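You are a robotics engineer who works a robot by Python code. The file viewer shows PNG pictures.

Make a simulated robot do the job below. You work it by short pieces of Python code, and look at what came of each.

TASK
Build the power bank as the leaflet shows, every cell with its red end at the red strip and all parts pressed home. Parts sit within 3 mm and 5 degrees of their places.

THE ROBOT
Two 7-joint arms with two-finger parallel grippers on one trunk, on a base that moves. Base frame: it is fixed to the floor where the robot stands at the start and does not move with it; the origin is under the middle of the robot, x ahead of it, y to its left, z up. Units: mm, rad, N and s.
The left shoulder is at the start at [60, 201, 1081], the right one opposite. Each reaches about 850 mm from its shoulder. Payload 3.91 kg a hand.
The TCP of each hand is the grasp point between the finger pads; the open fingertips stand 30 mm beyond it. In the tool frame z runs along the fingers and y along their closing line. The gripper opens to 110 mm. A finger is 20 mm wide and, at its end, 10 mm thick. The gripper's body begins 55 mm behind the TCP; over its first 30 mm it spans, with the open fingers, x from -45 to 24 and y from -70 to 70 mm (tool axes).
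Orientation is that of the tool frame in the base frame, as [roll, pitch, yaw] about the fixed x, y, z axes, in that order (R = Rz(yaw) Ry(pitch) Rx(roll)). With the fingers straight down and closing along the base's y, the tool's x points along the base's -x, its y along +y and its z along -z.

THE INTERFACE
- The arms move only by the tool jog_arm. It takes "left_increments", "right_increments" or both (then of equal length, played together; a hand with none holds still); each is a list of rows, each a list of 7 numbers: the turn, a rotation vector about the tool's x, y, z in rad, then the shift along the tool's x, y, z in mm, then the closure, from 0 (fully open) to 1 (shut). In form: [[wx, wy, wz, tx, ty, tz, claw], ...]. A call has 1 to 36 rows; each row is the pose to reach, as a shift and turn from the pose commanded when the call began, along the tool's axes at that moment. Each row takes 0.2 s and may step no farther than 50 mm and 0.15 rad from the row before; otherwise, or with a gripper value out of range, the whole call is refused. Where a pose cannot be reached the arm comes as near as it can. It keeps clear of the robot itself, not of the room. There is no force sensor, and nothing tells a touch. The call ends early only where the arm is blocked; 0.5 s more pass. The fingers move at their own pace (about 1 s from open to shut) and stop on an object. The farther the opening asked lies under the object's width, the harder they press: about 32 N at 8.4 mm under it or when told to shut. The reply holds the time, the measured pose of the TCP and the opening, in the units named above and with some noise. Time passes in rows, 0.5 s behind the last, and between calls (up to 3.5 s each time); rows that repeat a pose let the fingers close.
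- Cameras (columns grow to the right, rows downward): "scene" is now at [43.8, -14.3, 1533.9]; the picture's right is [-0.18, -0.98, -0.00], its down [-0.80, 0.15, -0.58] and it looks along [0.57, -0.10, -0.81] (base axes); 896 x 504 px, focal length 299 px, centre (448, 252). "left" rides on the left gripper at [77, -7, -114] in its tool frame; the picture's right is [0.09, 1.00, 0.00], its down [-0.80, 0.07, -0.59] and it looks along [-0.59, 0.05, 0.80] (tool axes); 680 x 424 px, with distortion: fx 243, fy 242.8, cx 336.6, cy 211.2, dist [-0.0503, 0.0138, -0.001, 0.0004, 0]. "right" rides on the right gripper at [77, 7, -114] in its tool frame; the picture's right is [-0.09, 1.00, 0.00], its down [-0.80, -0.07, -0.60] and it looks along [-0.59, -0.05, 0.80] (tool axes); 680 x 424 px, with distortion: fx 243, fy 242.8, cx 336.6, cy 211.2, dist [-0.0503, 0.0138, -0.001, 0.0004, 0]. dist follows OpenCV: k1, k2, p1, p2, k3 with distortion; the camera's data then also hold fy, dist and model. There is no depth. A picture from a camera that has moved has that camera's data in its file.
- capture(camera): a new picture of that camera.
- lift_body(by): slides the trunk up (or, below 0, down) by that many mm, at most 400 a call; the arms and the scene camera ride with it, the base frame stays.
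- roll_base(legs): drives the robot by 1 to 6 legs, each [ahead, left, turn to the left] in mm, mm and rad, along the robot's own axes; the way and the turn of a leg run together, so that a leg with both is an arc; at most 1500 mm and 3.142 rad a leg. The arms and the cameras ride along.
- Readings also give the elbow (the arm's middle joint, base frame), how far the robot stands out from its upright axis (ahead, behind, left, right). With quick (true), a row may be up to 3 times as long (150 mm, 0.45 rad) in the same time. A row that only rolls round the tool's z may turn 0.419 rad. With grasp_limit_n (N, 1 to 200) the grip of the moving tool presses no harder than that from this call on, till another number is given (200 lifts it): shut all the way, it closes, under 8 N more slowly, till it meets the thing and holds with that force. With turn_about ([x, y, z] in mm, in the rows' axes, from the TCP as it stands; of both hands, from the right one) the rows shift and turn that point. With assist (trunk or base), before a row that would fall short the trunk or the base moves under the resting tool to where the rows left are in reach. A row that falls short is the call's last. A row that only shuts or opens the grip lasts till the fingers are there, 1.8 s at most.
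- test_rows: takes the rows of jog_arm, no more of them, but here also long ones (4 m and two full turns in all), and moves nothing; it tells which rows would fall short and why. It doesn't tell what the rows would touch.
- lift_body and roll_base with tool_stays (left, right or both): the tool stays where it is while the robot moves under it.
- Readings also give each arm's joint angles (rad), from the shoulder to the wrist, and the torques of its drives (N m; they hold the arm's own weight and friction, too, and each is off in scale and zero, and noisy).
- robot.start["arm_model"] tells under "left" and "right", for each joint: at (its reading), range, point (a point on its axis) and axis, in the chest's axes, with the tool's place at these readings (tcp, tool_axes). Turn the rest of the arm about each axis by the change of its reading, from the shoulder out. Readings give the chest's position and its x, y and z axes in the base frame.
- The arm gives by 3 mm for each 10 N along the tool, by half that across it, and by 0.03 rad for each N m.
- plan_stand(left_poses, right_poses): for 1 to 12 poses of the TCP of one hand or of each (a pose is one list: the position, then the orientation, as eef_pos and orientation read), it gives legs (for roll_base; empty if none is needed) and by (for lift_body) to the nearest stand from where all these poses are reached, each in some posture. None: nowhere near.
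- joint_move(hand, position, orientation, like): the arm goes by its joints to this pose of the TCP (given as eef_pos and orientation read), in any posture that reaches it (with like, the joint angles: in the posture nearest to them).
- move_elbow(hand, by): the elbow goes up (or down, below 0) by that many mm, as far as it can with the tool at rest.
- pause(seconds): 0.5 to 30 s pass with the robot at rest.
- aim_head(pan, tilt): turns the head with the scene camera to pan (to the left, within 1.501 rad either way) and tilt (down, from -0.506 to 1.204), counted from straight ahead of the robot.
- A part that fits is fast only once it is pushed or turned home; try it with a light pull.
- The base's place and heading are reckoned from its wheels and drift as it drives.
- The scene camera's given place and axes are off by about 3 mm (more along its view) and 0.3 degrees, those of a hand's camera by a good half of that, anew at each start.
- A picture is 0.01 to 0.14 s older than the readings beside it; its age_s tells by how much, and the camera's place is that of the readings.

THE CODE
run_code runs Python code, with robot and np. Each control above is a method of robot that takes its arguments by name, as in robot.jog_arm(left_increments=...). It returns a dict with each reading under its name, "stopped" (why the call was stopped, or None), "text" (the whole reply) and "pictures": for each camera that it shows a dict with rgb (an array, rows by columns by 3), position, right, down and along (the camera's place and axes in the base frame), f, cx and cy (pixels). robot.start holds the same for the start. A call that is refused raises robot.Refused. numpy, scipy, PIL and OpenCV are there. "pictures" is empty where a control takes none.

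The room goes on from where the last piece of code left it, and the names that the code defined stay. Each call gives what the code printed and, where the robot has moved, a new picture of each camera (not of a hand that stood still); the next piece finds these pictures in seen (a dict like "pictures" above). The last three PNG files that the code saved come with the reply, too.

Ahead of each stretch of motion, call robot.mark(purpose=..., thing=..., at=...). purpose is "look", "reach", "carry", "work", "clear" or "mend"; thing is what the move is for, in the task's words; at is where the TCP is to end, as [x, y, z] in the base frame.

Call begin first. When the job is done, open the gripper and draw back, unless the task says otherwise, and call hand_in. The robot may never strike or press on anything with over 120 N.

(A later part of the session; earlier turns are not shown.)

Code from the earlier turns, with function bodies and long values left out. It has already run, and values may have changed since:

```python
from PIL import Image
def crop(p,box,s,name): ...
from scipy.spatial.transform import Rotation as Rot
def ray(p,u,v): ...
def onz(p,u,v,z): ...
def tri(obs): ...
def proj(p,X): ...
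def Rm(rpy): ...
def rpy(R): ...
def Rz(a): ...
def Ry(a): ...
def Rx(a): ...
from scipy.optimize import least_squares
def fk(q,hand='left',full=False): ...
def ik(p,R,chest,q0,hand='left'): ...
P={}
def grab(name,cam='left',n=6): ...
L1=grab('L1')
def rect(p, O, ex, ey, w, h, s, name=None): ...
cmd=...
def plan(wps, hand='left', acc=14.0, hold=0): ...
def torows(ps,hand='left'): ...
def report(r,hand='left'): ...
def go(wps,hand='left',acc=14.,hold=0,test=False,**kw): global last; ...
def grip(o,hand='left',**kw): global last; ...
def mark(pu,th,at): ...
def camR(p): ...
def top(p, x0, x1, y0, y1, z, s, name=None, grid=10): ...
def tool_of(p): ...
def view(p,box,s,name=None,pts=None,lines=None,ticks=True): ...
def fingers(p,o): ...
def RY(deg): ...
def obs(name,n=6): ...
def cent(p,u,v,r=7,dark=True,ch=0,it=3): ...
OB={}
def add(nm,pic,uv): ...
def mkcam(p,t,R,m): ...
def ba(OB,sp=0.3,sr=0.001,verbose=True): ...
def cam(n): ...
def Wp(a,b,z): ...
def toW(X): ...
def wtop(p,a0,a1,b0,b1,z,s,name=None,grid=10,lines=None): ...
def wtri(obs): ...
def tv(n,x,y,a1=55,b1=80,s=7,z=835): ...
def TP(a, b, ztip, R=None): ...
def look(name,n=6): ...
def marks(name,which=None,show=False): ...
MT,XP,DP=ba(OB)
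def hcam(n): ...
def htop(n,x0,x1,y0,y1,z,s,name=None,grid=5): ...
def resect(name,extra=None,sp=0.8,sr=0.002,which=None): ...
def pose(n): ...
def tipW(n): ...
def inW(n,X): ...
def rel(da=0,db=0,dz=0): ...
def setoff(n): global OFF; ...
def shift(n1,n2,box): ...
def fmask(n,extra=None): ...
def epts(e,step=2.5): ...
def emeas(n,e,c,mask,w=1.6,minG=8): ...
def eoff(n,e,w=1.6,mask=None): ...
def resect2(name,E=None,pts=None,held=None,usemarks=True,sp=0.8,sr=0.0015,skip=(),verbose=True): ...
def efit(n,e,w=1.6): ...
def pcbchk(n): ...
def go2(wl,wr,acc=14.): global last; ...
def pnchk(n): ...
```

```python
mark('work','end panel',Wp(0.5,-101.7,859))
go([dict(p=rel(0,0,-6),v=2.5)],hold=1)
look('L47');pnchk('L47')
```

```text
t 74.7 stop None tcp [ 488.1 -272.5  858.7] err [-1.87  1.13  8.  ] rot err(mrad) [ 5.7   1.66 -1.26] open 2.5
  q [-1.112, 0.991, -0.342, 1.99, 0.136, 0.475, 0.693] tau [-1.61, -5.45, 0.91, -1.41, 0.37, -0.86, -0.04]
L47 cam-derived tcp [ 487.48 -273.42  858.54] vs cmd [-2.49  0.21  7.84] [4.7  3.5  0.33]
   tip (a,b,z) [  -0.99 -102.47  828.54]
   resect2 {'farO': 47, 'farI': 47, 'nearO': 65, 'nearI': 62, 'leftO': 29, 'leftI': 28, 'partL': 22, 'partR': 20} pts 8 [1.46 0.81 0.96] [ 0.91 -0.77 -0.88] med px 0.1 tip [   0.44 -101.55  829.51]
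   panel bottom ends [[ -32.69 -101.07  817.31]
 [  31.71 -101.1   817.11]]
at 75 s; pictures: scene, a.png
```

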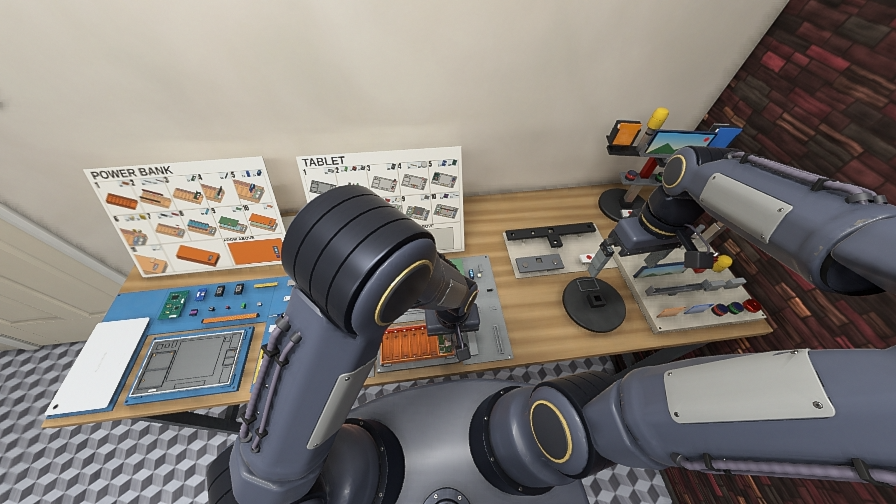

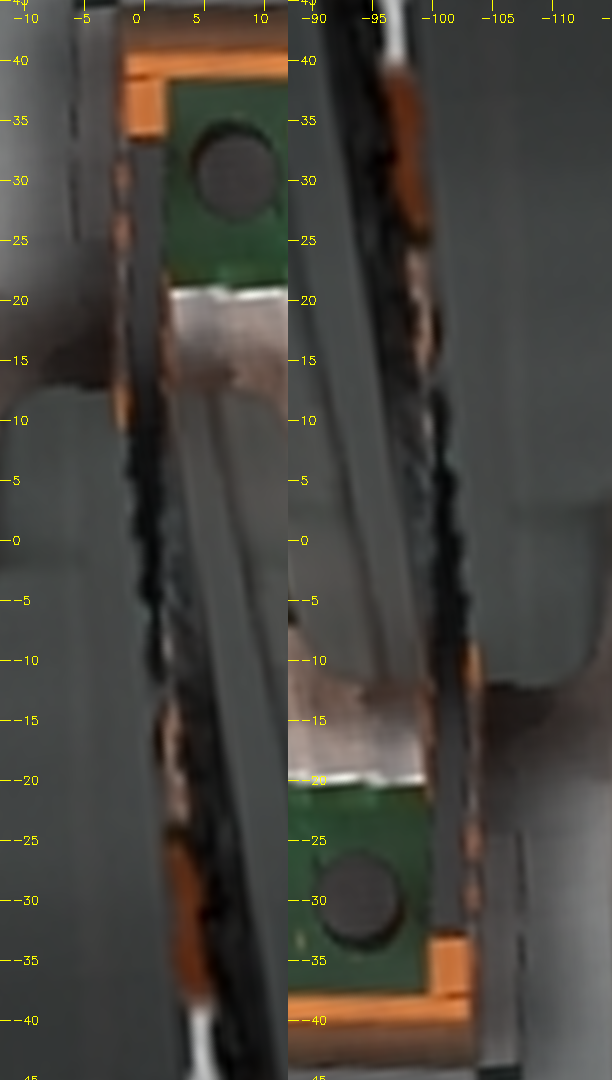

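```python
mark('clear','end panel',Wp(0.5,-101.7,880))
go([dict(p=rel(0,0,6.0),v=5)])
grip(10)
OFF=np.array([-0.5,0.5,2.0])
mark('reach','button',TP(121.3,79.6,816))
go([dict(p=TP(0.5,-101.7,856),v=16,b=14),dict(p=TP(121.3,79.6,852),o=18,b=14),dict(p=TP(121.3,79.6,830),v=12)])
look('L48');resect2('L48');setoff('L48')
ims=[wtop(n,105,135,65,95,820.8,12,None,5) for n in ('L48','L18','L9','L5')]
Image.fromarray(np.hstack(ims)).save('a.png')
for n in ('L48','L18','L9','L5'): print(toW(cam(n)['position']))
```

```text
t 75.3 stop None tcp [ 488.1 -272.5  858.7] err [-1.87  1.13  2.  ] rot err(mrad) [7.7  1.55 0.74] open 2.3
  q [-1.112, 0.988, -0.344, 1.99, 0.136, 0.476, 0.693] tau [-2.69, -10.42, 0.3, -2.34, 0.24, -0.41, -0.04]
t 76.2 stop None tcp [ 488.  -273.6  858. ] err [-1.97  0.03  1.3 ] rot err(mrad) [-1.35  4.09  0.75] open 10.4
  q [-1.103, 0.988, -0.337, 1.993, 0.14, 0.466, 0.686] tau [-2.15, -10.47, -0.64, -1.95, 0.02, -0.02, -0.08]
t 78.9 stop None tcp [619.8 -98.4 858.3] err [-0.95  0.88  0.3 ] rot err(mrad) [ 4.83  3.71 -3.26] open 17.3
  q [-0.567, 0.852, -0.431, 1.923, -0.042, 0.51, 0.241] tau [-3.96, -10.98, -0.13, -2.14, 0.05, -0.06, -0.07]
L48 cam-derived tcp [621.51 -99.22 858.59] vs cmd [0.76 0.06 0.59] [ 3.01  4.15 -1.1 ]
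   tip (a,b,z) [122.45  79.32 828.59]
   no features
   OFF [0.63 0.15 0.59]
[ 46.35  70.88 972.78]
[ 27.29  75.15 996.51]
[-41.87  75.07 994.25]
[ 81.52  63.61 995.78]
at 79 s; pictures: scene, left, a.png
```

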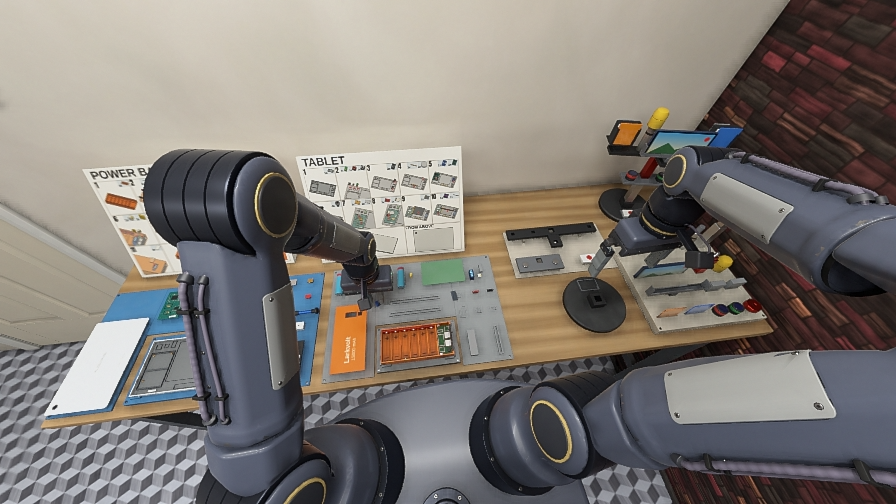

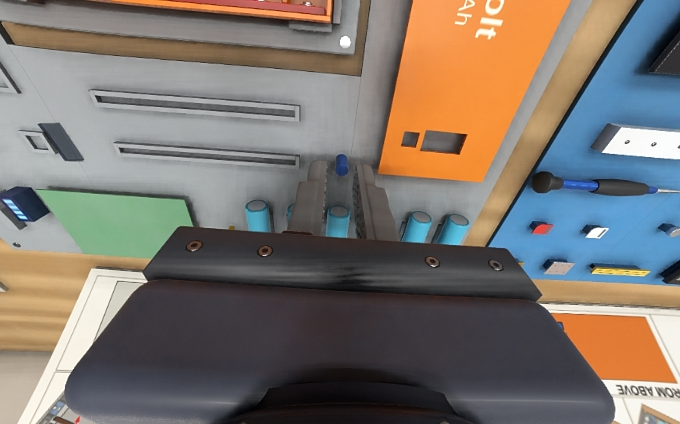

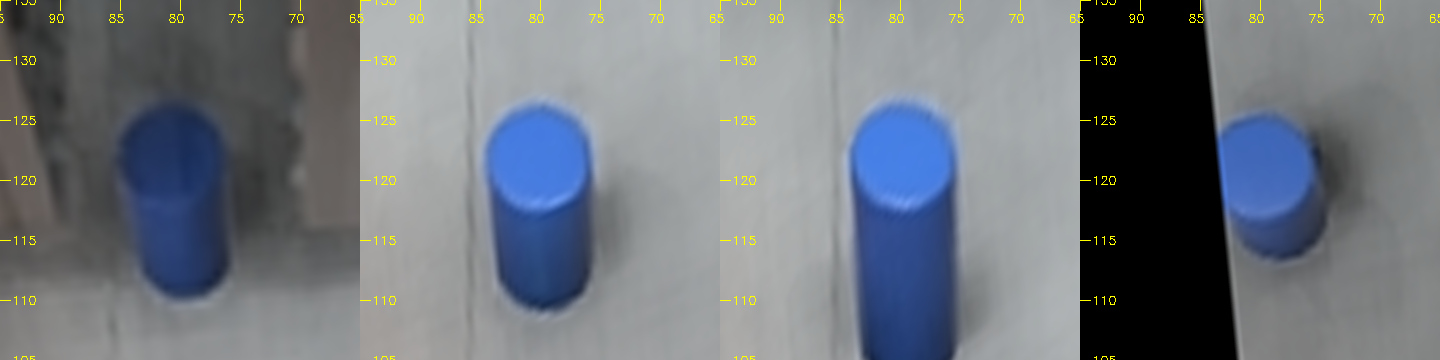

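```python
go([dict(p=TP(121.7,80.5,816.2),o=15,v=7)],acc=6)
grip(0,grasp_limit_n=18)
look('L49')
p_=cmd['left'][0].copy()
OFF=np.array([-0.8,0.3,2.2])
t=TP(-23,-75.6,838.5)
mark('carry','button',TP(-23,-75.6,831.5))
go([dict(p=p_+[0,0,42],v=20,b=14),dict(p=TP(-23,-75.6,857),b=8),dict(p=t,v=6)],acc=12,hold=1)
look('L50')
BTbox=[[(x,y,z) for x in(-6,6) for y in(-5,5) for z in (23,43)]]
resect2('L50',held=BTbox);setoff('L50')
ims=[htop('L49',-15,20,-12,12,24.5,16),htop('L50',-15,20,-12,12,24.5,16),wtop('L50',-40,-5,-90,-62,823,16,None,5)]
Image.fromarray(np.hstack(ims)).save('a.png')
ims=[wtop(n,-42,42,-105,-62,823,10,None,5) for n in ('L40','L42','L50')]
Image.fromarray(np.hstack(ims)).save('b.png')
```

```text
t 80.0 stop None tcp [619.3 -96.  846.3] err [-0.77  2.05  0.69] rot err(mrad) [ 6.94  5.6  -0.27] open 15.2
  q [-0.548, 0.881, -0.424, 1.923, -0.042, 0.478, 0.236] tau [-4.24, -11.02, -0.38, -2.03, 0.0, 0.04, -0.07]
t 80.9 stop None tcp [619.  -96.8 847.9] err [-1.07  1.25  2.29] rot err(mrad) [ 6.76  2.6  -0.26] open 7.6
  q [-0.552, 0.88, -0.426, 1.927, -0.042, 0.475, 0.237] tau [-4.22, -10.05, -0.18, -2.37, 0.05, 0.05, 0.0]
L49 cam-derived tcp [620.63 -97.1  847.21] vs cmd [0.56 0.95 1.6 ] [ 5.41  3.97 -0.48]
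   tip (a,b,z) [121.45  81.45 817.21]
t 84.1 stop None tcp [ 465.1 -244.6  866.9] err [-2.7   0.85  0.6 ] rot err(mrad) [-0.41  3.03 -2.25] open 7.5
  q [-1.138, 0.913, -0.358, 2.124, 0.15, 0.417, 0.672] tau [-1.9, -10.13, -0.67, -1.72, 0.01, -0.03, -0.08]
L50 cam-derived tcp [ 466.07 -246.04  867.76] vs cmd [-1.73 -0.59  1.46] [ 0.98  1.82 -0.89]
   tip (a,b,z) [-23.93 -76.52 837.76]
   resect2 {'nearO': 65, 'nearI': 64, 'leftO': 25, 'leftI': 25, 'postNO': 3, 'postNI': 2, 'postNa': 3} pts 3 [-0.1   0.67  0.05] [ 0.73 -0.57 -1.35] med px 0.1 tip [-24.05 -75.83 837.81]
   OFF [-1.86  0.13  1.51]
at 84 s; pictures: scene, left, a.png, b.png
```

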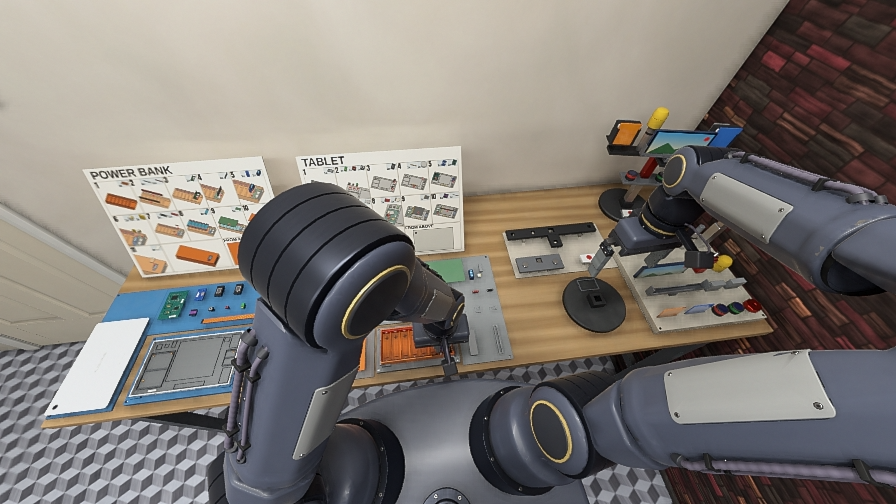

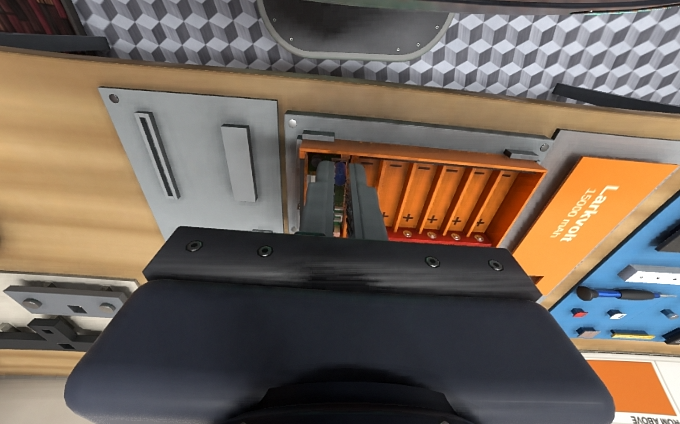

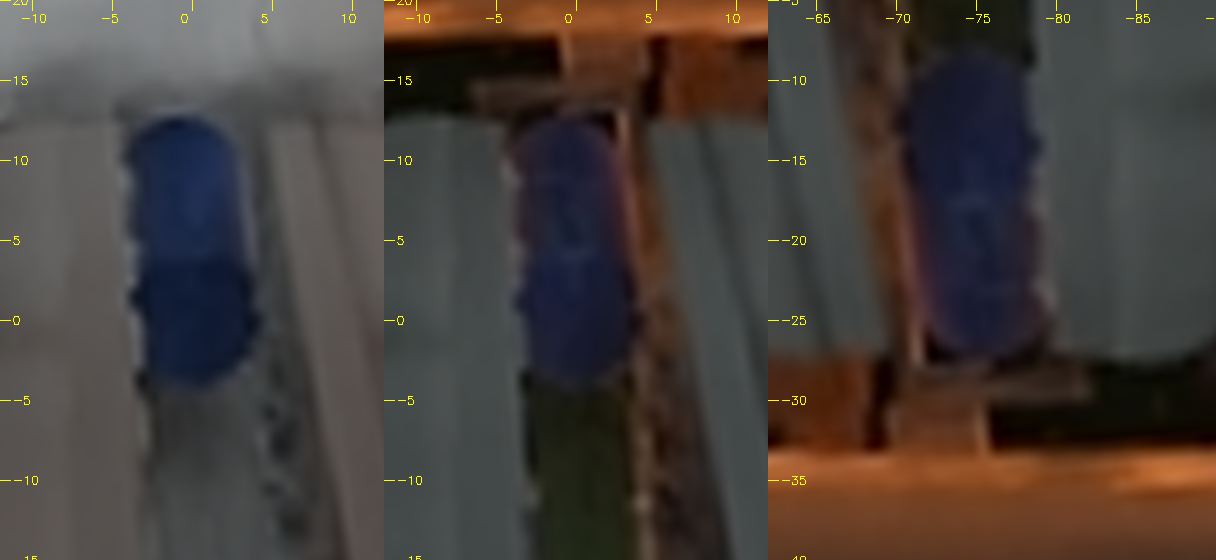

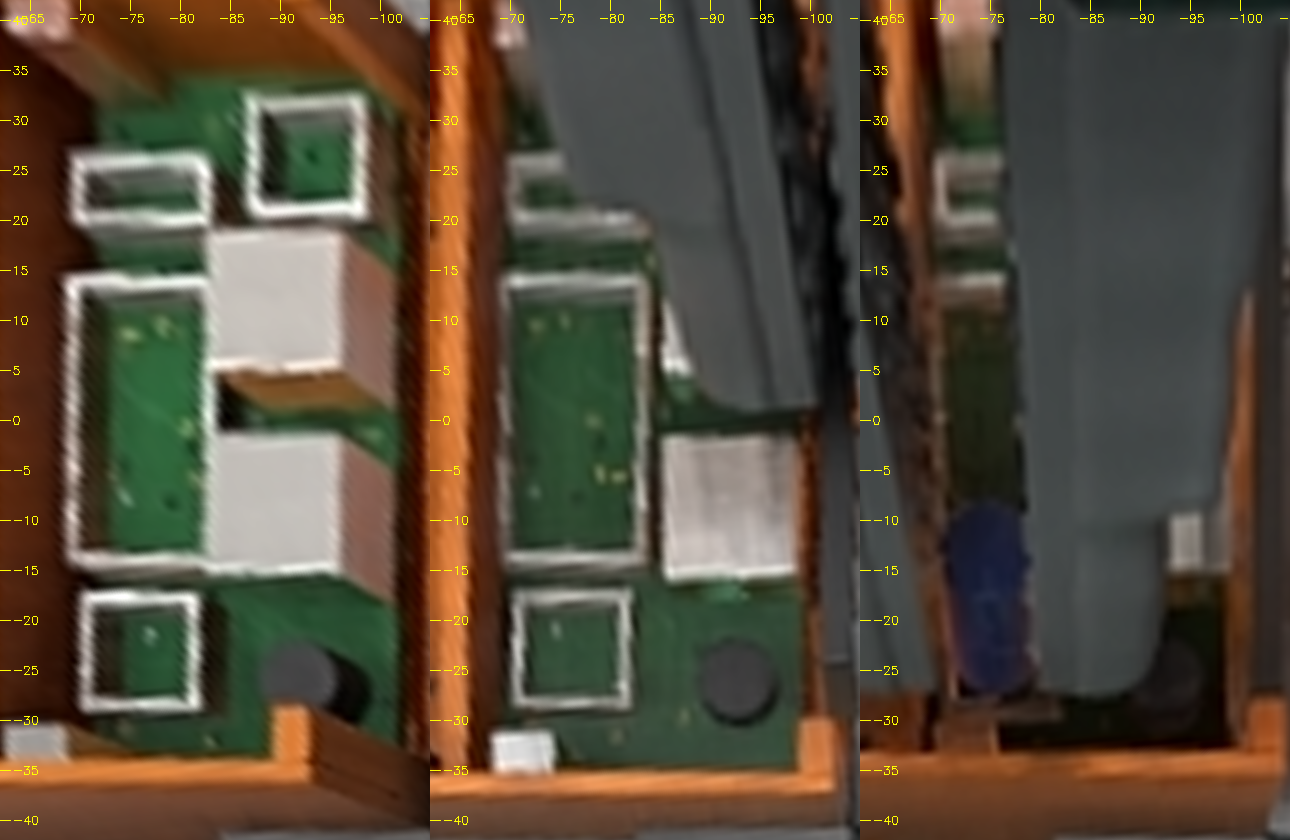

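```python
go([dict(p=rel(0.6,-0.5,-0.8),v=2,b=0.4),dict(p=rel(0.6,-0.6,-6.5),v=2.5)])
look('L51');resect2('L51',held=BTbox)
ims=[htop('L50',-15,20,-12,12,24.5,16),htop('L51',-15,20,-12,12,24.5,16),wtop('L51',-40,-5,-90,-62,823,16,None,5)]
Image.fromarray(np.hstack(ims)).save('a.png')
```

```text
t 84.9 stop None tcp [ 466.4 -246.2  862.2] err [-1.96 -0.12  2.4 ] rot err(mrad) [-0.41  3.03 -2.25] open 7.5
  q [-1.127, 0.93, -0.351, 2.119, 0.152, 0.403, 0.668] tau [-2.14, -8.25, -0.41, -2.41, 0.1, -0.4, -0.04]
L51 cam-derived tcp [ 467.22 -245.91  863.62] vs cmd [-1.14  0.17  3.82] [-0.05  2.31 -1.67]
   tip (a,b,z) [-22.8  -76.36 833.62]
   resect2 {'nearO': 66, 'nearI': 61, 'leftO': 24, 'leftI': 23, 'postNO': 3, 'postNI': 3, 'postNa': 3} pts 1 [-0.51  0.09 -0.46] [-0.03 -0.04 -0.3 ] med px 0.11 tip [-23.32 -76.3  833.16]
at 85 s; pictures: scene, left, a.png
```

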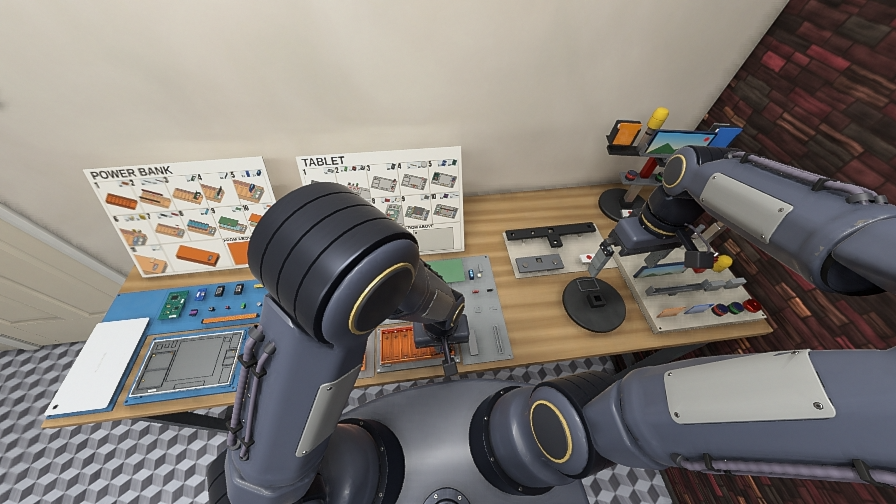

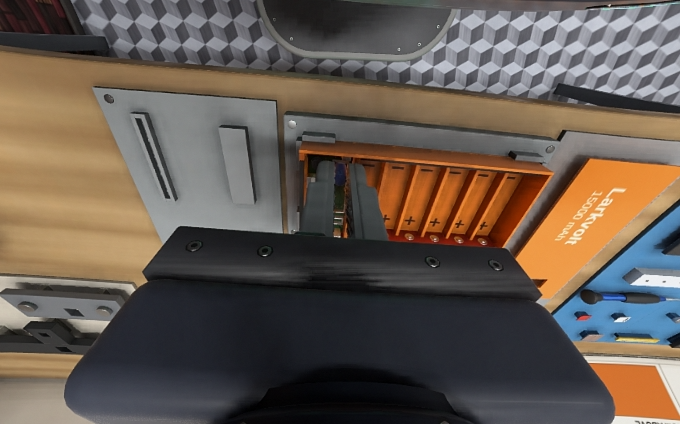

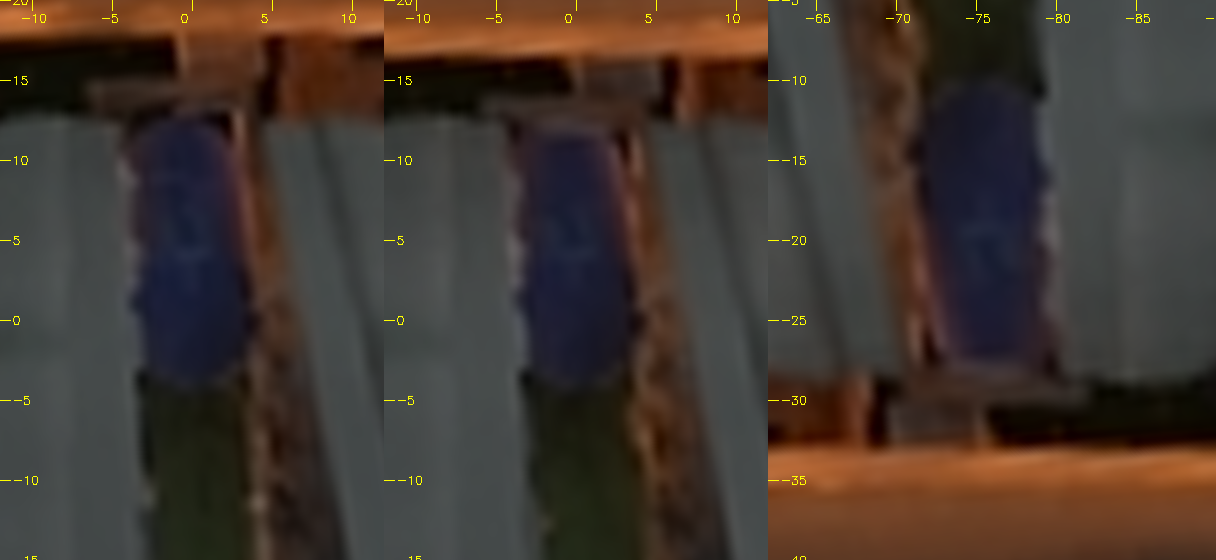

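```python
mark('work','button',Wp(-23.2,-76.2,862))
go([dict(p=rel(0,0,-5),v=2.5)],hold=1)
look('L52');resect2('L52',held=BTbox)
ims=[htop('L51',-15,20,-12,12,24.5,16),htop('L52',-15,20,-12,12,24.5,16),wtop('L52',-40,-5,-90,-62,823,16,None,5)]
Image.fromarray(np.hstack(ims)).save('a.png')
ims=[wtop(n,160,215,-230,-165,818,7,None,5) for n in ('L1','L24','L48')]
Image.fromarray(np.hstack(ims)).save('b.png')
```

```text
t 85.7 stop None tcp [ 466.  -245.9  862.8] err [-2.36  0.18  8.  ] rot err(mrad) [-0.53  1.03 -2.25] open 7.5
  q [-1.126, 0.932, -0.351, 2.121, 0.154, 0.4, 0.668] tau [-1.88, -5.71, -0.44, -1.05, 0.0, -0.36, -0.02]
L52 cam-derived tcp [ 466.7  -246.42  862.18] vs cmd [-1.66 -0.34  7.38] [ 0.3   1.56 -0.95]
   tip (a,b,z) [-23.27 -76.88 832.18]
   resect2 {'nearO': 66, 'nearI': 59, 'leftO': 23, 'leftI': 23, 'postNO': 3, 'postNI': 3, 'postNa': 3} pts 1 [-0.07  0.51  0.13] [ 0.49 -0.09 -0.73] med px 0.11 tip [-23.37 -76.36 832.31]
at 86 s; pictures: scene, a.png, b.png
```

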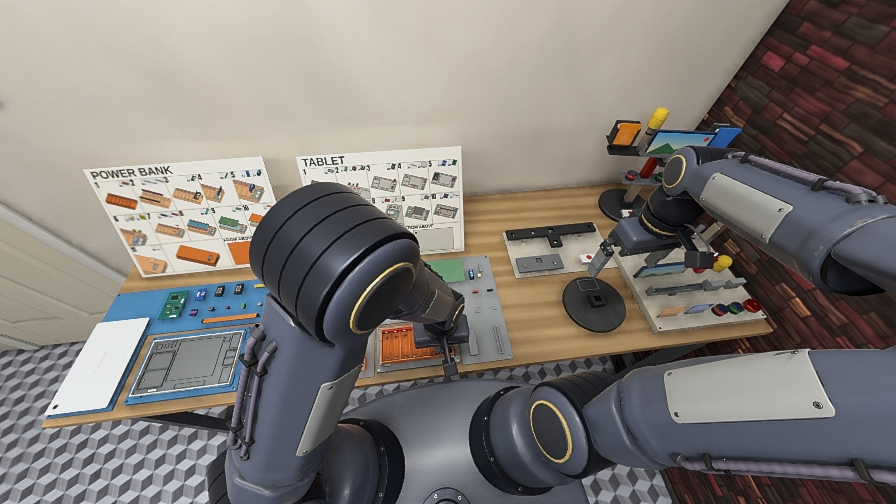

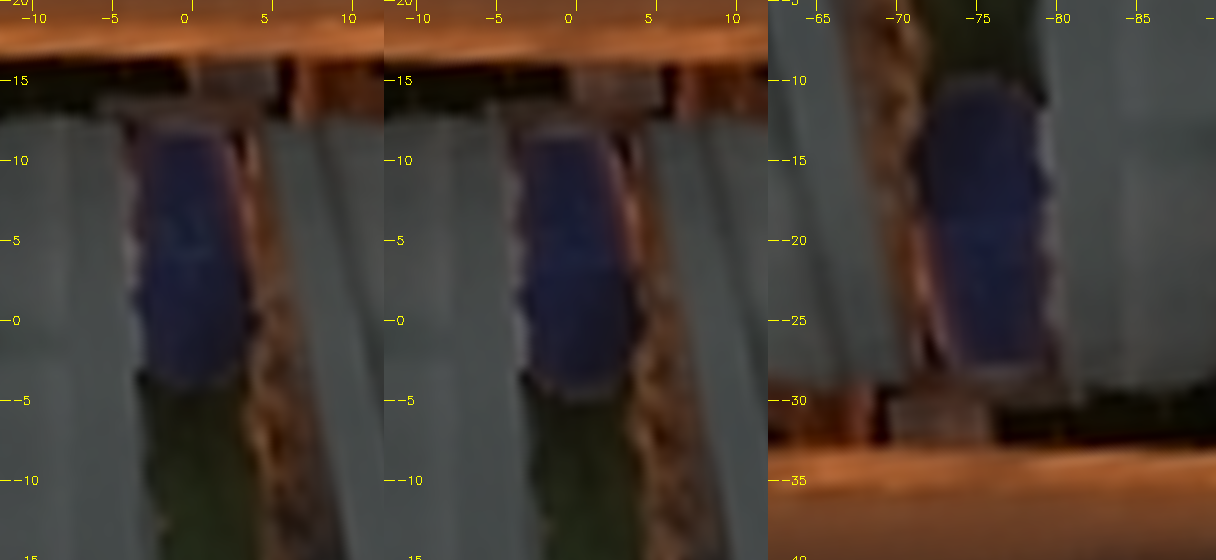

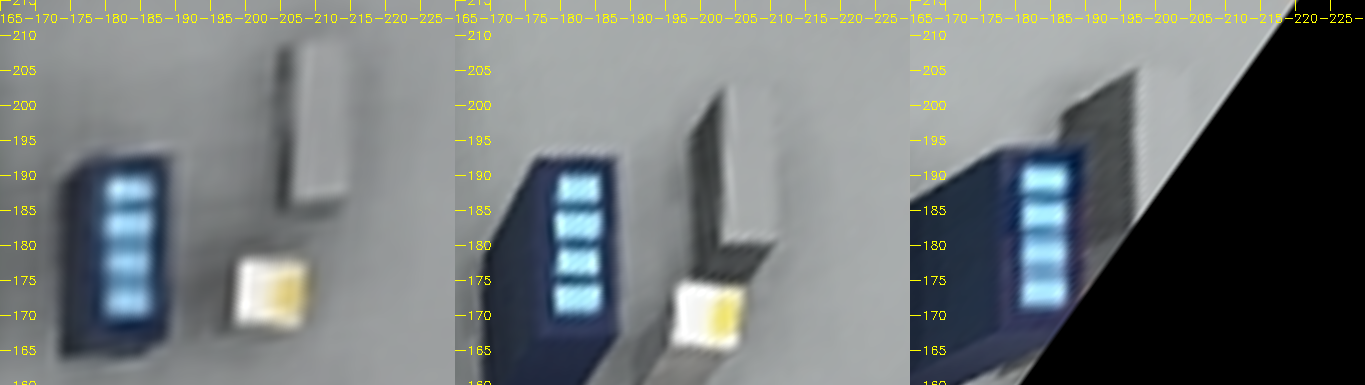

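```python
go([dict(p=rel(0,0,9.5),v=4)],hold=1)
look('L53')
ims=[view(cam(n),(280,105,570,240),4.6) for n in ('L52','L53')]
Image.fromarray(np.vstack(ims)).save('a.png')
for bx in [(380,145,460,175),(283,112,305,135),(215,120,265,205),(480,160,540,200),(334,158,347,190),(400,225,480,243)]: print(bx,shift('L52','L53',bx))
```

```text
t 86.6 stop None tcp [ 466.8 -244.8  865.3] err [-1.56  1.28  1.  ] rot err(mrad) [-0.41  3.03 -2.25] open 7.5
  q [-1.131, 0.918, -0.354, 2.122, 0.15, 0.412, 0.668] tau [-2.32, -10.12, -1.04, -1.78, -0.09, 0.05, -0.06]
L53 cam-derived tcp [ 466.92 -246.08  865.29] vs cmd [-1.44  0.    0.99] [-0.7   4.06 -1.56]
   tip (a,b,z) [-23.14 -76.56 835.29]
(380, 145, 460, 175) (array([-0.31,  0.31], dtype=float32), 0.8473644605882485)
(283, 112, 305, 135) (array([ 0.54, -2.13], dtype=float32), 0.9283709437468487)
(215, 120, 265, 205) (array([ 1.08, -2.19], dtype=float32), 0.9887717196412991)
(480, 160, 540, 200) (array([-1.37, -0.05], dtype=float32), 0.9415167302617888)
(334, 158, 347, 190) (array([-0.12,  0.19], dtype=float32), 0.9333999325765466)
(400, 225, 480, 243) (array([-1.09, -2.61], dtype=float32), 0.9751818399403254)
at 87 s; pictures: scene, left, a.png
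```

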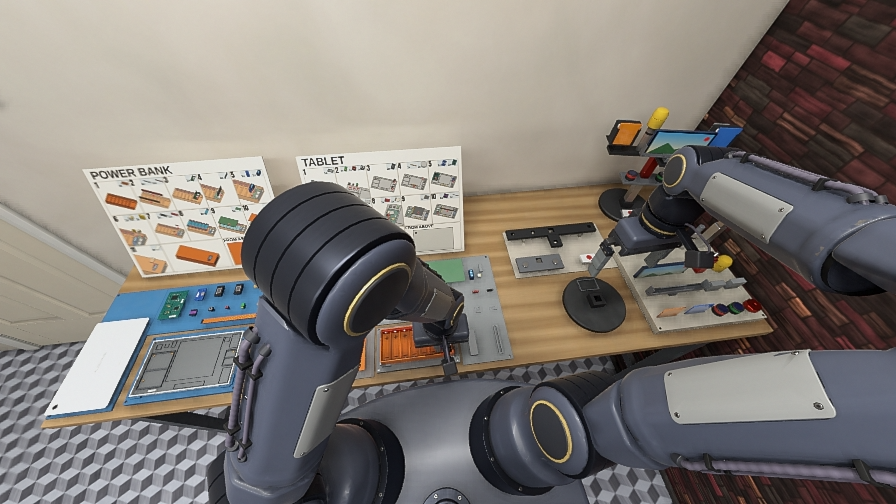

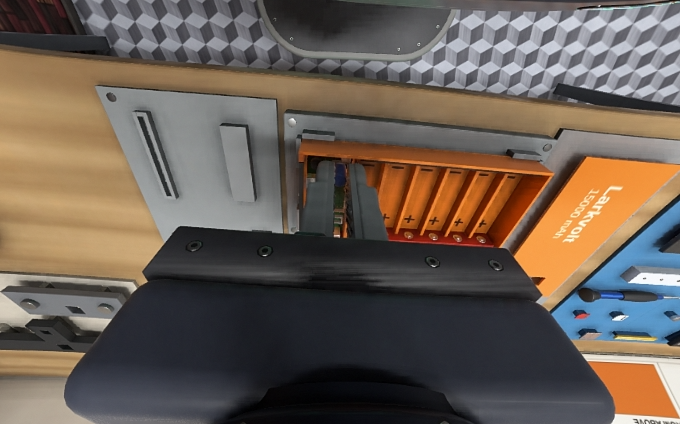

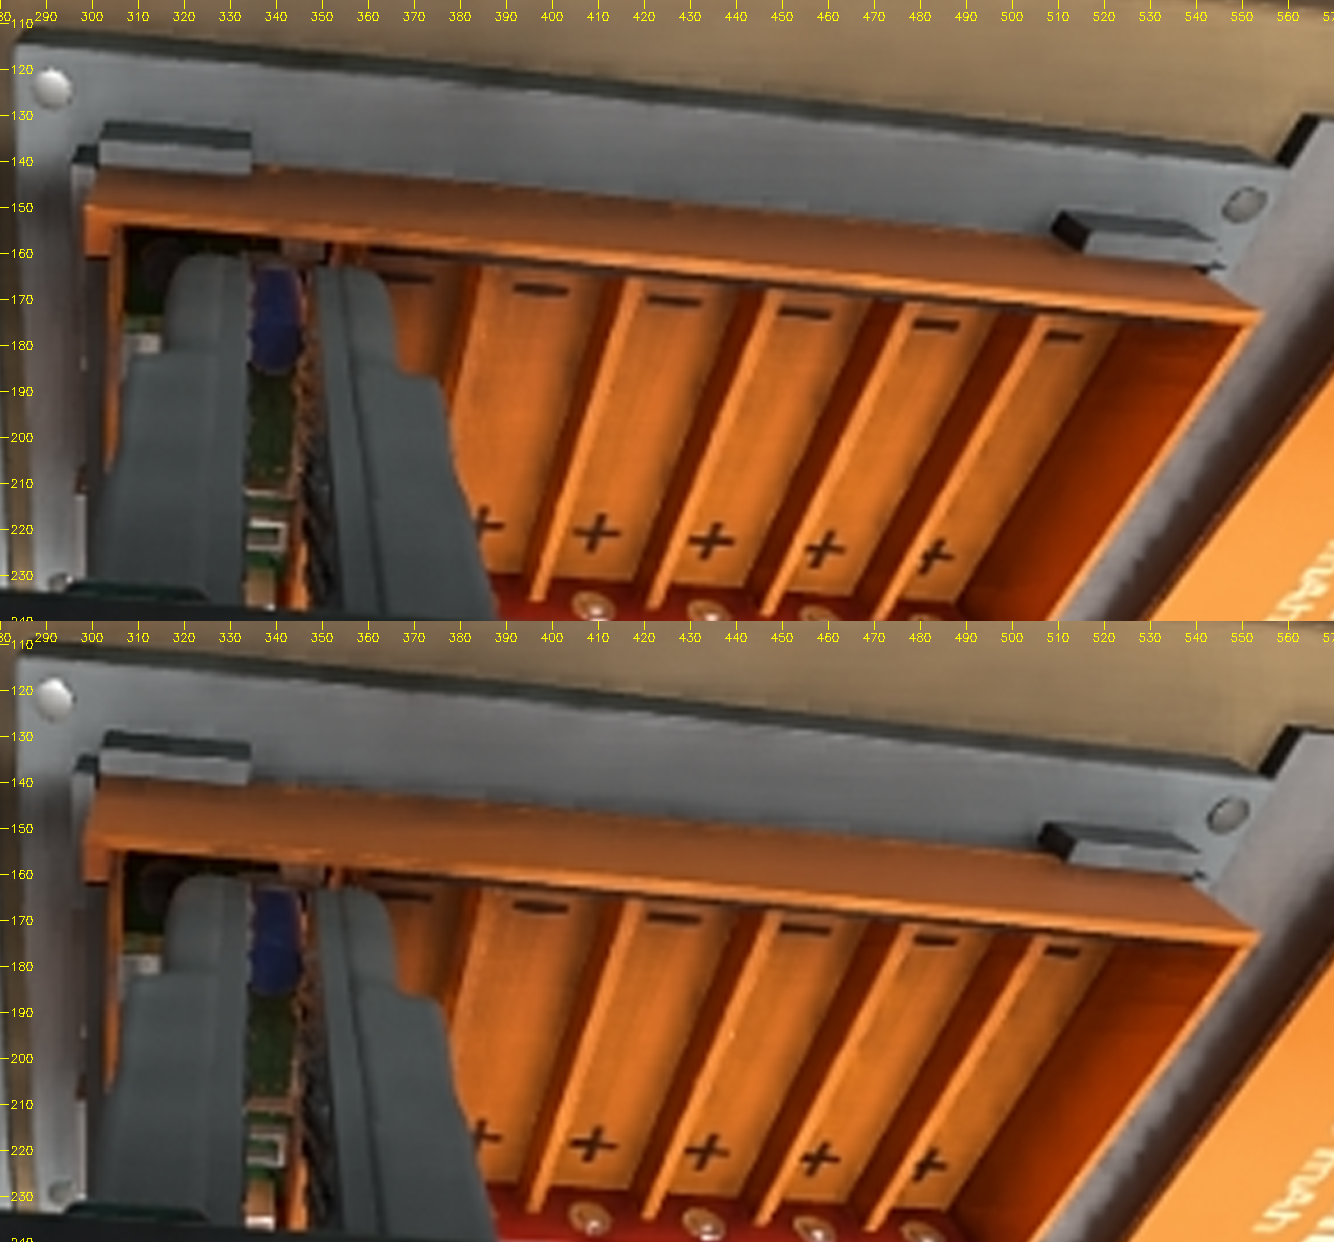

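```python
mark('clear','button',Wp(-23.2,-76.2,862))
go([dict(p=rel(0,0,-4.3),v=3)])
grip(13)
OFF=np.array([-0.3,0.8,0.3])
mark('reach','display',TP(180,-182.8,815))
go([dict(p=TP(-23.2,-76.2,858),v=16,b=14),dict(p=TP(180,-182.8,850),o=18,b=14),dict(p=TP(180,-182.8,828),v=12)],hold=1)
look('L54');setoff('L54')
ims=[wtop(n,155,215,-225,-165,818,10,None,5) for n in ('L54','L24')]
Image.fromarray(np.hstack(ims)).save('a.png')
```

```text
t 87.2 stop None tcp [ 466.8 -244.7  861.8] err [-1.56  1.38  1.8 ] rot err(mrad) [2.82 3.84 0.74] open 7.5
  q [-1.129, 0.929, -0.353, 2.121, 0.152, 0.403, 0.67] tau [-2.75, -9.88, -0.5, -2.33, 0.11, -0.18, -0.03]
t 88.0 stop None tcp [ 466.1 -246.1  861.9] err [-2.26 -0.02  1.9 ] rot err(mrad) [ 2.83  3.84 -0.26] open 13.4
  q [-1.131, 0.932, -0.353, 2.117, 0.154, 0.405, 0.67] tau [-1.56, -10.01, -0.43, -1.52, 0.0, -0.1, -0.13]
t 90.8 stop None tcp [ 662.5 -365.   858.4] err [-1.08 -0.    0.7 ] rot err(mrad) [ 1.53 -1.09 -2.25] open 17.7
  q [-0.885, 1.299, -0.356, 1.185, 0.106, 0.922, 0.611] tau [-4.28, -16.13, -0.82, -4.17, 0.03, -0.09, -0.04]
L54 cam-derived tcp [ 662.04 -364.46  858.37] vs cmd [-1.54  0.54  0.67] [ 0.71  0.36 -0.77]
   tip (a,b,z) [ 178.76 -183.11  828.37]
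   OFF [-1.55  0.56  0.67]
at 91 s; pictures: scene, left, a.png
```

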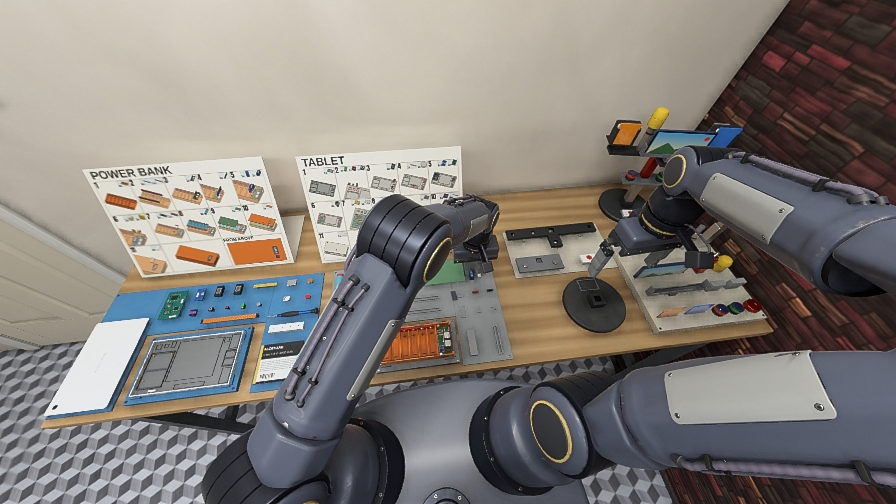

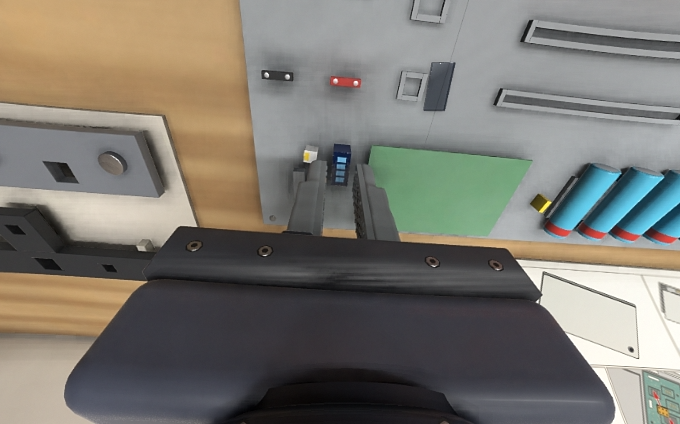

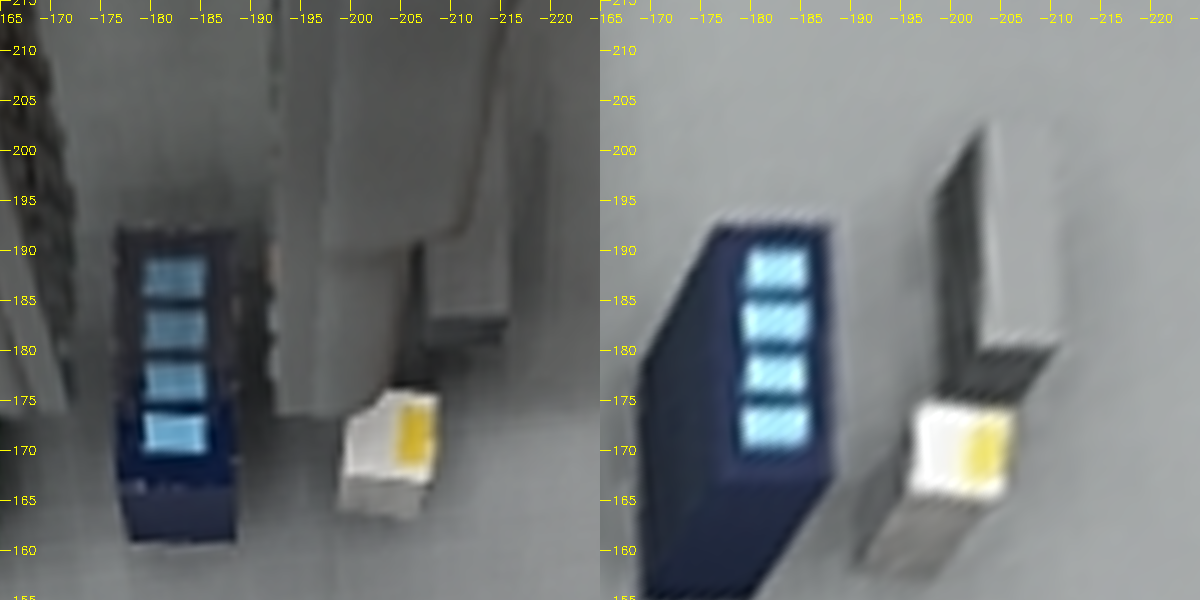

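```python
view(L1,(0,0,1,1),1)
view(P['L54'],(250,50,470,125),6.3,'a.png');view(P['L54'],(260,135,400,230),9,'b.png');
```

```text
at 91 s; pictures: a.png, b.png
```

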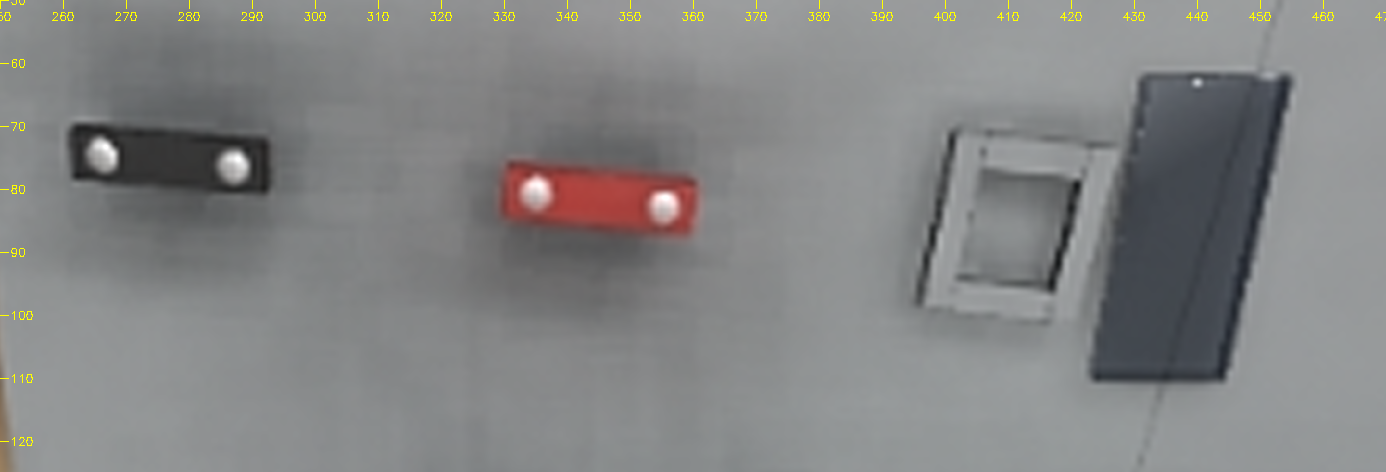

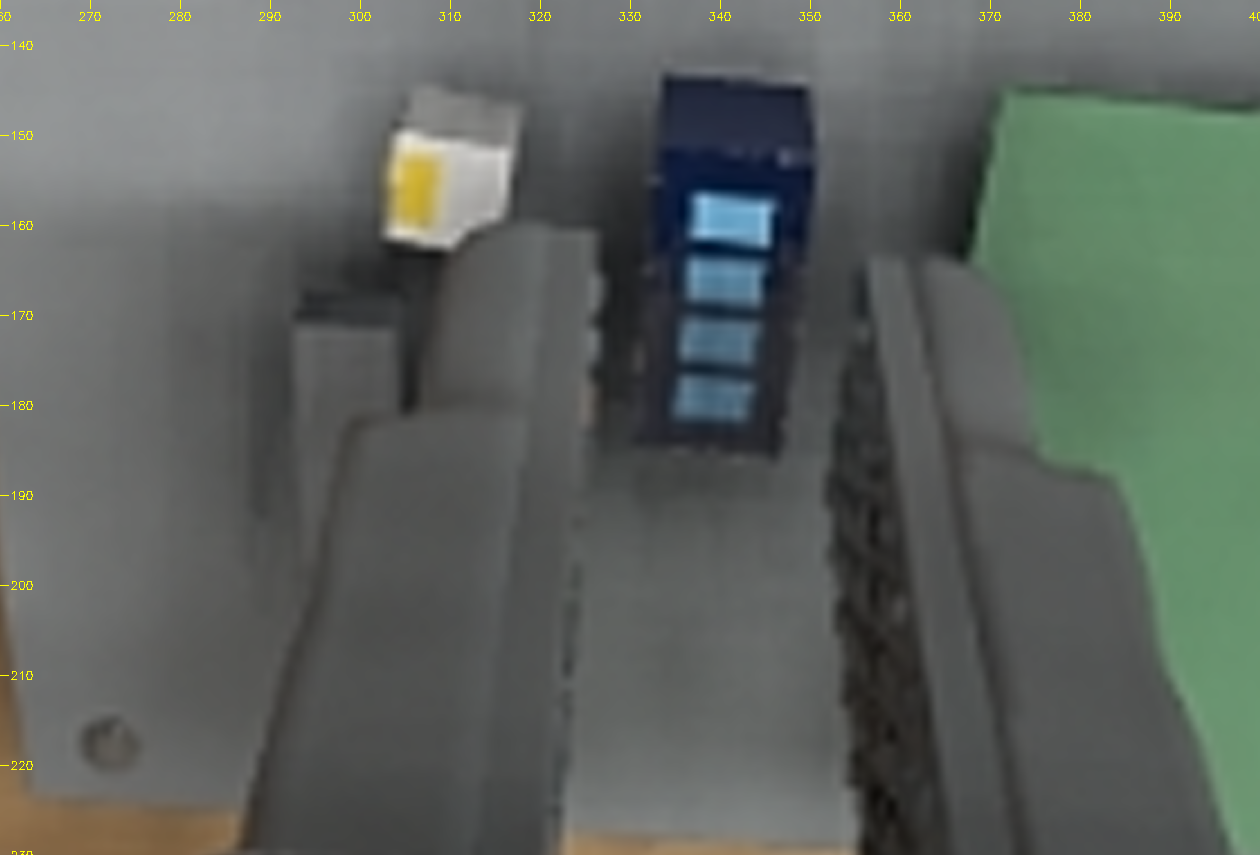

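```python
O2={}
def add2(nm,**k):
    for a,b in k.items(): O2.setdefault(nm,{})[a]=b
for k in ('rlL','rlR','blL','blR'): O2[k]=dict(OB[k])
add2('rlL',L24=(465.3,193.3),L54=(355.4,82.9));add2('rlR',L24=(459.9,204.7),L54=(335.1,80.3));add2('blL',L24=(449.1,227.6),L54=(287,76.2));add2('blR',L24=(444.4,236.7),L54=(266.2,74.4))
add2('wFR',L24=(499.3,140.0),L54=(422.9,110.3),L4=OB['wFR']['L4']);add2('wFL',L24=(505.7,122.4),L54=(444.6,110.6),L4=OB['wFL']['L4'])
add2('shNR',L24=(512.3,180.3),L54=(371.4,145),L1=(264.8,88.9));add2('mFR',L24=(537.3,240.5),L54=(272.2,217.7),L1=(224.8,128.7))
for i,(a,b,c) in enumerate(zip([(515.1,203.5),(520,204),(525.1,204.5),(530.1,205.1)],[(341.4,159.4),(340.7,166.2),(340,172.9),(339.3,179.3)],[(463,848),(464,880),(465,912),(466,942)])): add2('bar%d'%i,L24=a,L54=b,L1=(200+c[0]/9,c[1]/9))
add2('ledNL',L24=(500,214.7),L54=(317,151.4));add2('ledNR',L24=(495.6,222.3),L54=(303.7,149.6));add2('ledFR',L24=(504.3,223.6),L54=(302.6,161.7))
def lba(OBS,free):
    names=[k for k in OBS if len(OBS[k])>1];pics=sorted({a for k in names for a in OBS[k]})
    T={a:tool_of(P[a]) for a in pics};D0={a:(np.zeros(6) if a in free else DP[a]) for a in pics}
    X0=np.concatenate([tri([(cam(a),*b) for a,b in OBS[k].items()])[0] for k in names]);n0=6*len(pics)
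    def f(x):
        res=[];X=x[n0:].reshape(-1,3)
        for i,a in enumerate(pics):
            d=x[6*i:6*i+6];res+=[(d-D0[a])[:3]/(0.7 if a in free else 0.2),(d-D0[a])[3:]/0.001]
            c=mkcam(P[a],T[a][0]+d[:3],Rot.from_rotvec(d[3:]).as_matrix()@T[a][1],MT)
            idx=[j for j,k in enumerate(names) if a in OBS[k]]
            res.append(((proj(c,X[idx])-np.array([OBS[names[j]][a] for j in idx]))/0.35).ravel())
        return np.concatenate(res)
    s=least_squares(f,np.r_[np.concatenate([D0[a] for a in pics]),X0],loss='soft_l1',x_scale='jac')
    print('rms',np.sqrt(np.mean(s.fun**2)))
    for i,a in enumerate(pics):
        print(a,s.x[6*i:6*i+3],s.x[6*i+3:6*i+6]*1000)
        if a in free: DP[a]=s.x[6*i:6*i+6]
    out=dict(zip(names,s.x[n0:].reshape(-1,3)))
    for k in out: print(k,toW(out[k]))
    return out
X2=lba(O2,['L54','L1'])
c=cam('L54');print('tip',tipW('L54'))
for z in (803.5,804,804.5): print(z,toW(onz(c,260+810/9,135+87/9,z)),toW(onz(c,260+663/9,135+76/9,z)),toW(onz(c,305.9,144.4,z)))
```

```text
rms 0.3760075899195308
L1 [ 0.05  0.3  -0.19] [0.23 0.   0.15]
L24 [ 0.07 -0.15 -0.11] [-0.37 -0.09  0.16]
L4 [ 0.06 -0.2  -0.19] [2.12 0.89 0.79]
L54 [ 0.39 -0.02  0.59] [ 0.   -0.01 -0.13]
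rlL [ 124.79 -178.72  814.41]
rlR [ 124.34 -190.74  815.31]
blL [ 124.53 -218.64  815.36]
blR [ 124.46 -230.69  815.35]
wFR [ 138.13 -131.44  805.8 ]
wFL [ 136.67 -117.19  805.87]
shNR [ 162.33 -162.63  812.85]
mFR [ 239.63 -237.2   803.65]
bar0 [ 171.98 -182.32  819.02]
bar1 [ 177.1  -182.37  818.93]
bar2 [ 182.31 -182.41  818.89]
bar3 [ 187.35 -182.47  819.03]
ledNL [ 169.93 -199.57  813.28]
ledNR [ 169.23 -208.61  814.03]
ledFR [ 178.27 -209.19  814.44]
tip [ 179.15 -183.11  828.96]
803.5 [ 166.92 -176.44  803.5 ] [ 167.06 -188.28  803.5 ] [ 169.52 -208.23  803.5 ]
804 [ 166.73 -176.49  804.  ] [ 166.87 -188.29  804.  ] [ 169.32 -208.18  804.  ]
804.5 [ 166.54 -176.53  804.5 ] [ 166.68 -188.3   804.5 ] [ 169.12 -208.13  804.5 ]
at 91 s; pictures: none, as the robot has not moved
```

```python
setoff('L54')
go([dict(p=TP(179.7,-182.4,815.4),v=7)],acc=6)
grip(0,grasp_limit_n=22)
look('L55')
p_=cmd['left'][0].copy()
OFF=np.array([-1.3,0.5,1.8])
t=TP(-0.05,-76.1,837.3)
mark('carry','display',TP(-0.05,-76.1,830.7))
go([dict(p=p_+[0,0,42],v=20,b=14),dict(p=TP(-0.05,-76.1,856),b=8),dict(p=t,v=6)],acc=12,hold=1)
look('L56')
DSbox=[[(x,y,z) for x in(-14,14) for y in(-7,7) for z in (25,43)]]
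resect2('L56',held=DSbox);setoff('L56')
ims=[htop('L55',-20,25,-12,12,26.5,16),htop('L56',-20,25,-12,12,26.5,16),wtop('L56',-25,20,-90,-62,823,16,None,5)]
Image.fromarray(np.hstack(ims)).save('a.png')
```

```text
OFF [-1.16  0.54  1.26]
t 91.7 stop None tcp [ 663.4 -363.6  844.2] err [-0.77  0.72  0.06] rot err(mrad) [ 1.53 -1.09 -2.25] open 17.7
  q [-0.874, 1.326, -0.353, 1.176, 0.108, 0.901, 0.609] tau [-4.05, -16.17, -0.67, -4.41, -0.03, 0.05, -0.1]
t 92.6 stop None tcp [ 663.3 -363.8  844.1] err [-0.87  0.52 -0.04] rot err(mrad) [ 3.65  0.78 -2.25] open 10.9
  q [-0.874, 1.328, -0.353, 1.175, 0.108, 0.904, 0.609] tau [-3.73, -15.95, -0.56, -3.64, 0.02, 0.06, -0.13]
L55 cam-derived tcp [ 663.4  -364.42  845.35] vs cmd [-0.78 -0.1   1.21] [ 2.77  0.78 -2.08]
   tip (a,b,z) [ 180.1  -182.94  815.35]
t 95.6 stop None tcp [ 489.4 -247.3  865.8] err [-1.78  0.21  0.3 ] rot err(mrad) [ 3.65  0.78 -2.25] open 10.9
  q [-1.077, 0.93, -0.354, 2.059, 0.103, 0.45, 0.667] tau [-2.05, -10.53, -0.43, -2.1, 0.06, -0.08, -0.11]
L56 cam-derived tcp [ 490.39 -247.86  866.41] vs cmd [-0.79 -0.35  0.91] [ 3.22  2.61 -1.88]
   tip (a,b,z) [  0.42 -76.82 836.41]
   resect2 {'farO': 36, 'farI': 36, 'nearO': 66, 'nearI': 63, 'leftO': 29, 'leftI': 28, 'partL': 10, 'partR': 8, 'postNO': 3, 'postNI': 3, 'postNa': 3} pts 8 [0.07 0.48 0.19] [ 0.52 -0.8  -1.05] med px 0.1 tip [  0.49 -76.32 836.6 ]
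   OFF [-0.78  0.25  1.1 ]
at 96 s; pictures: scene, left, a.png
```

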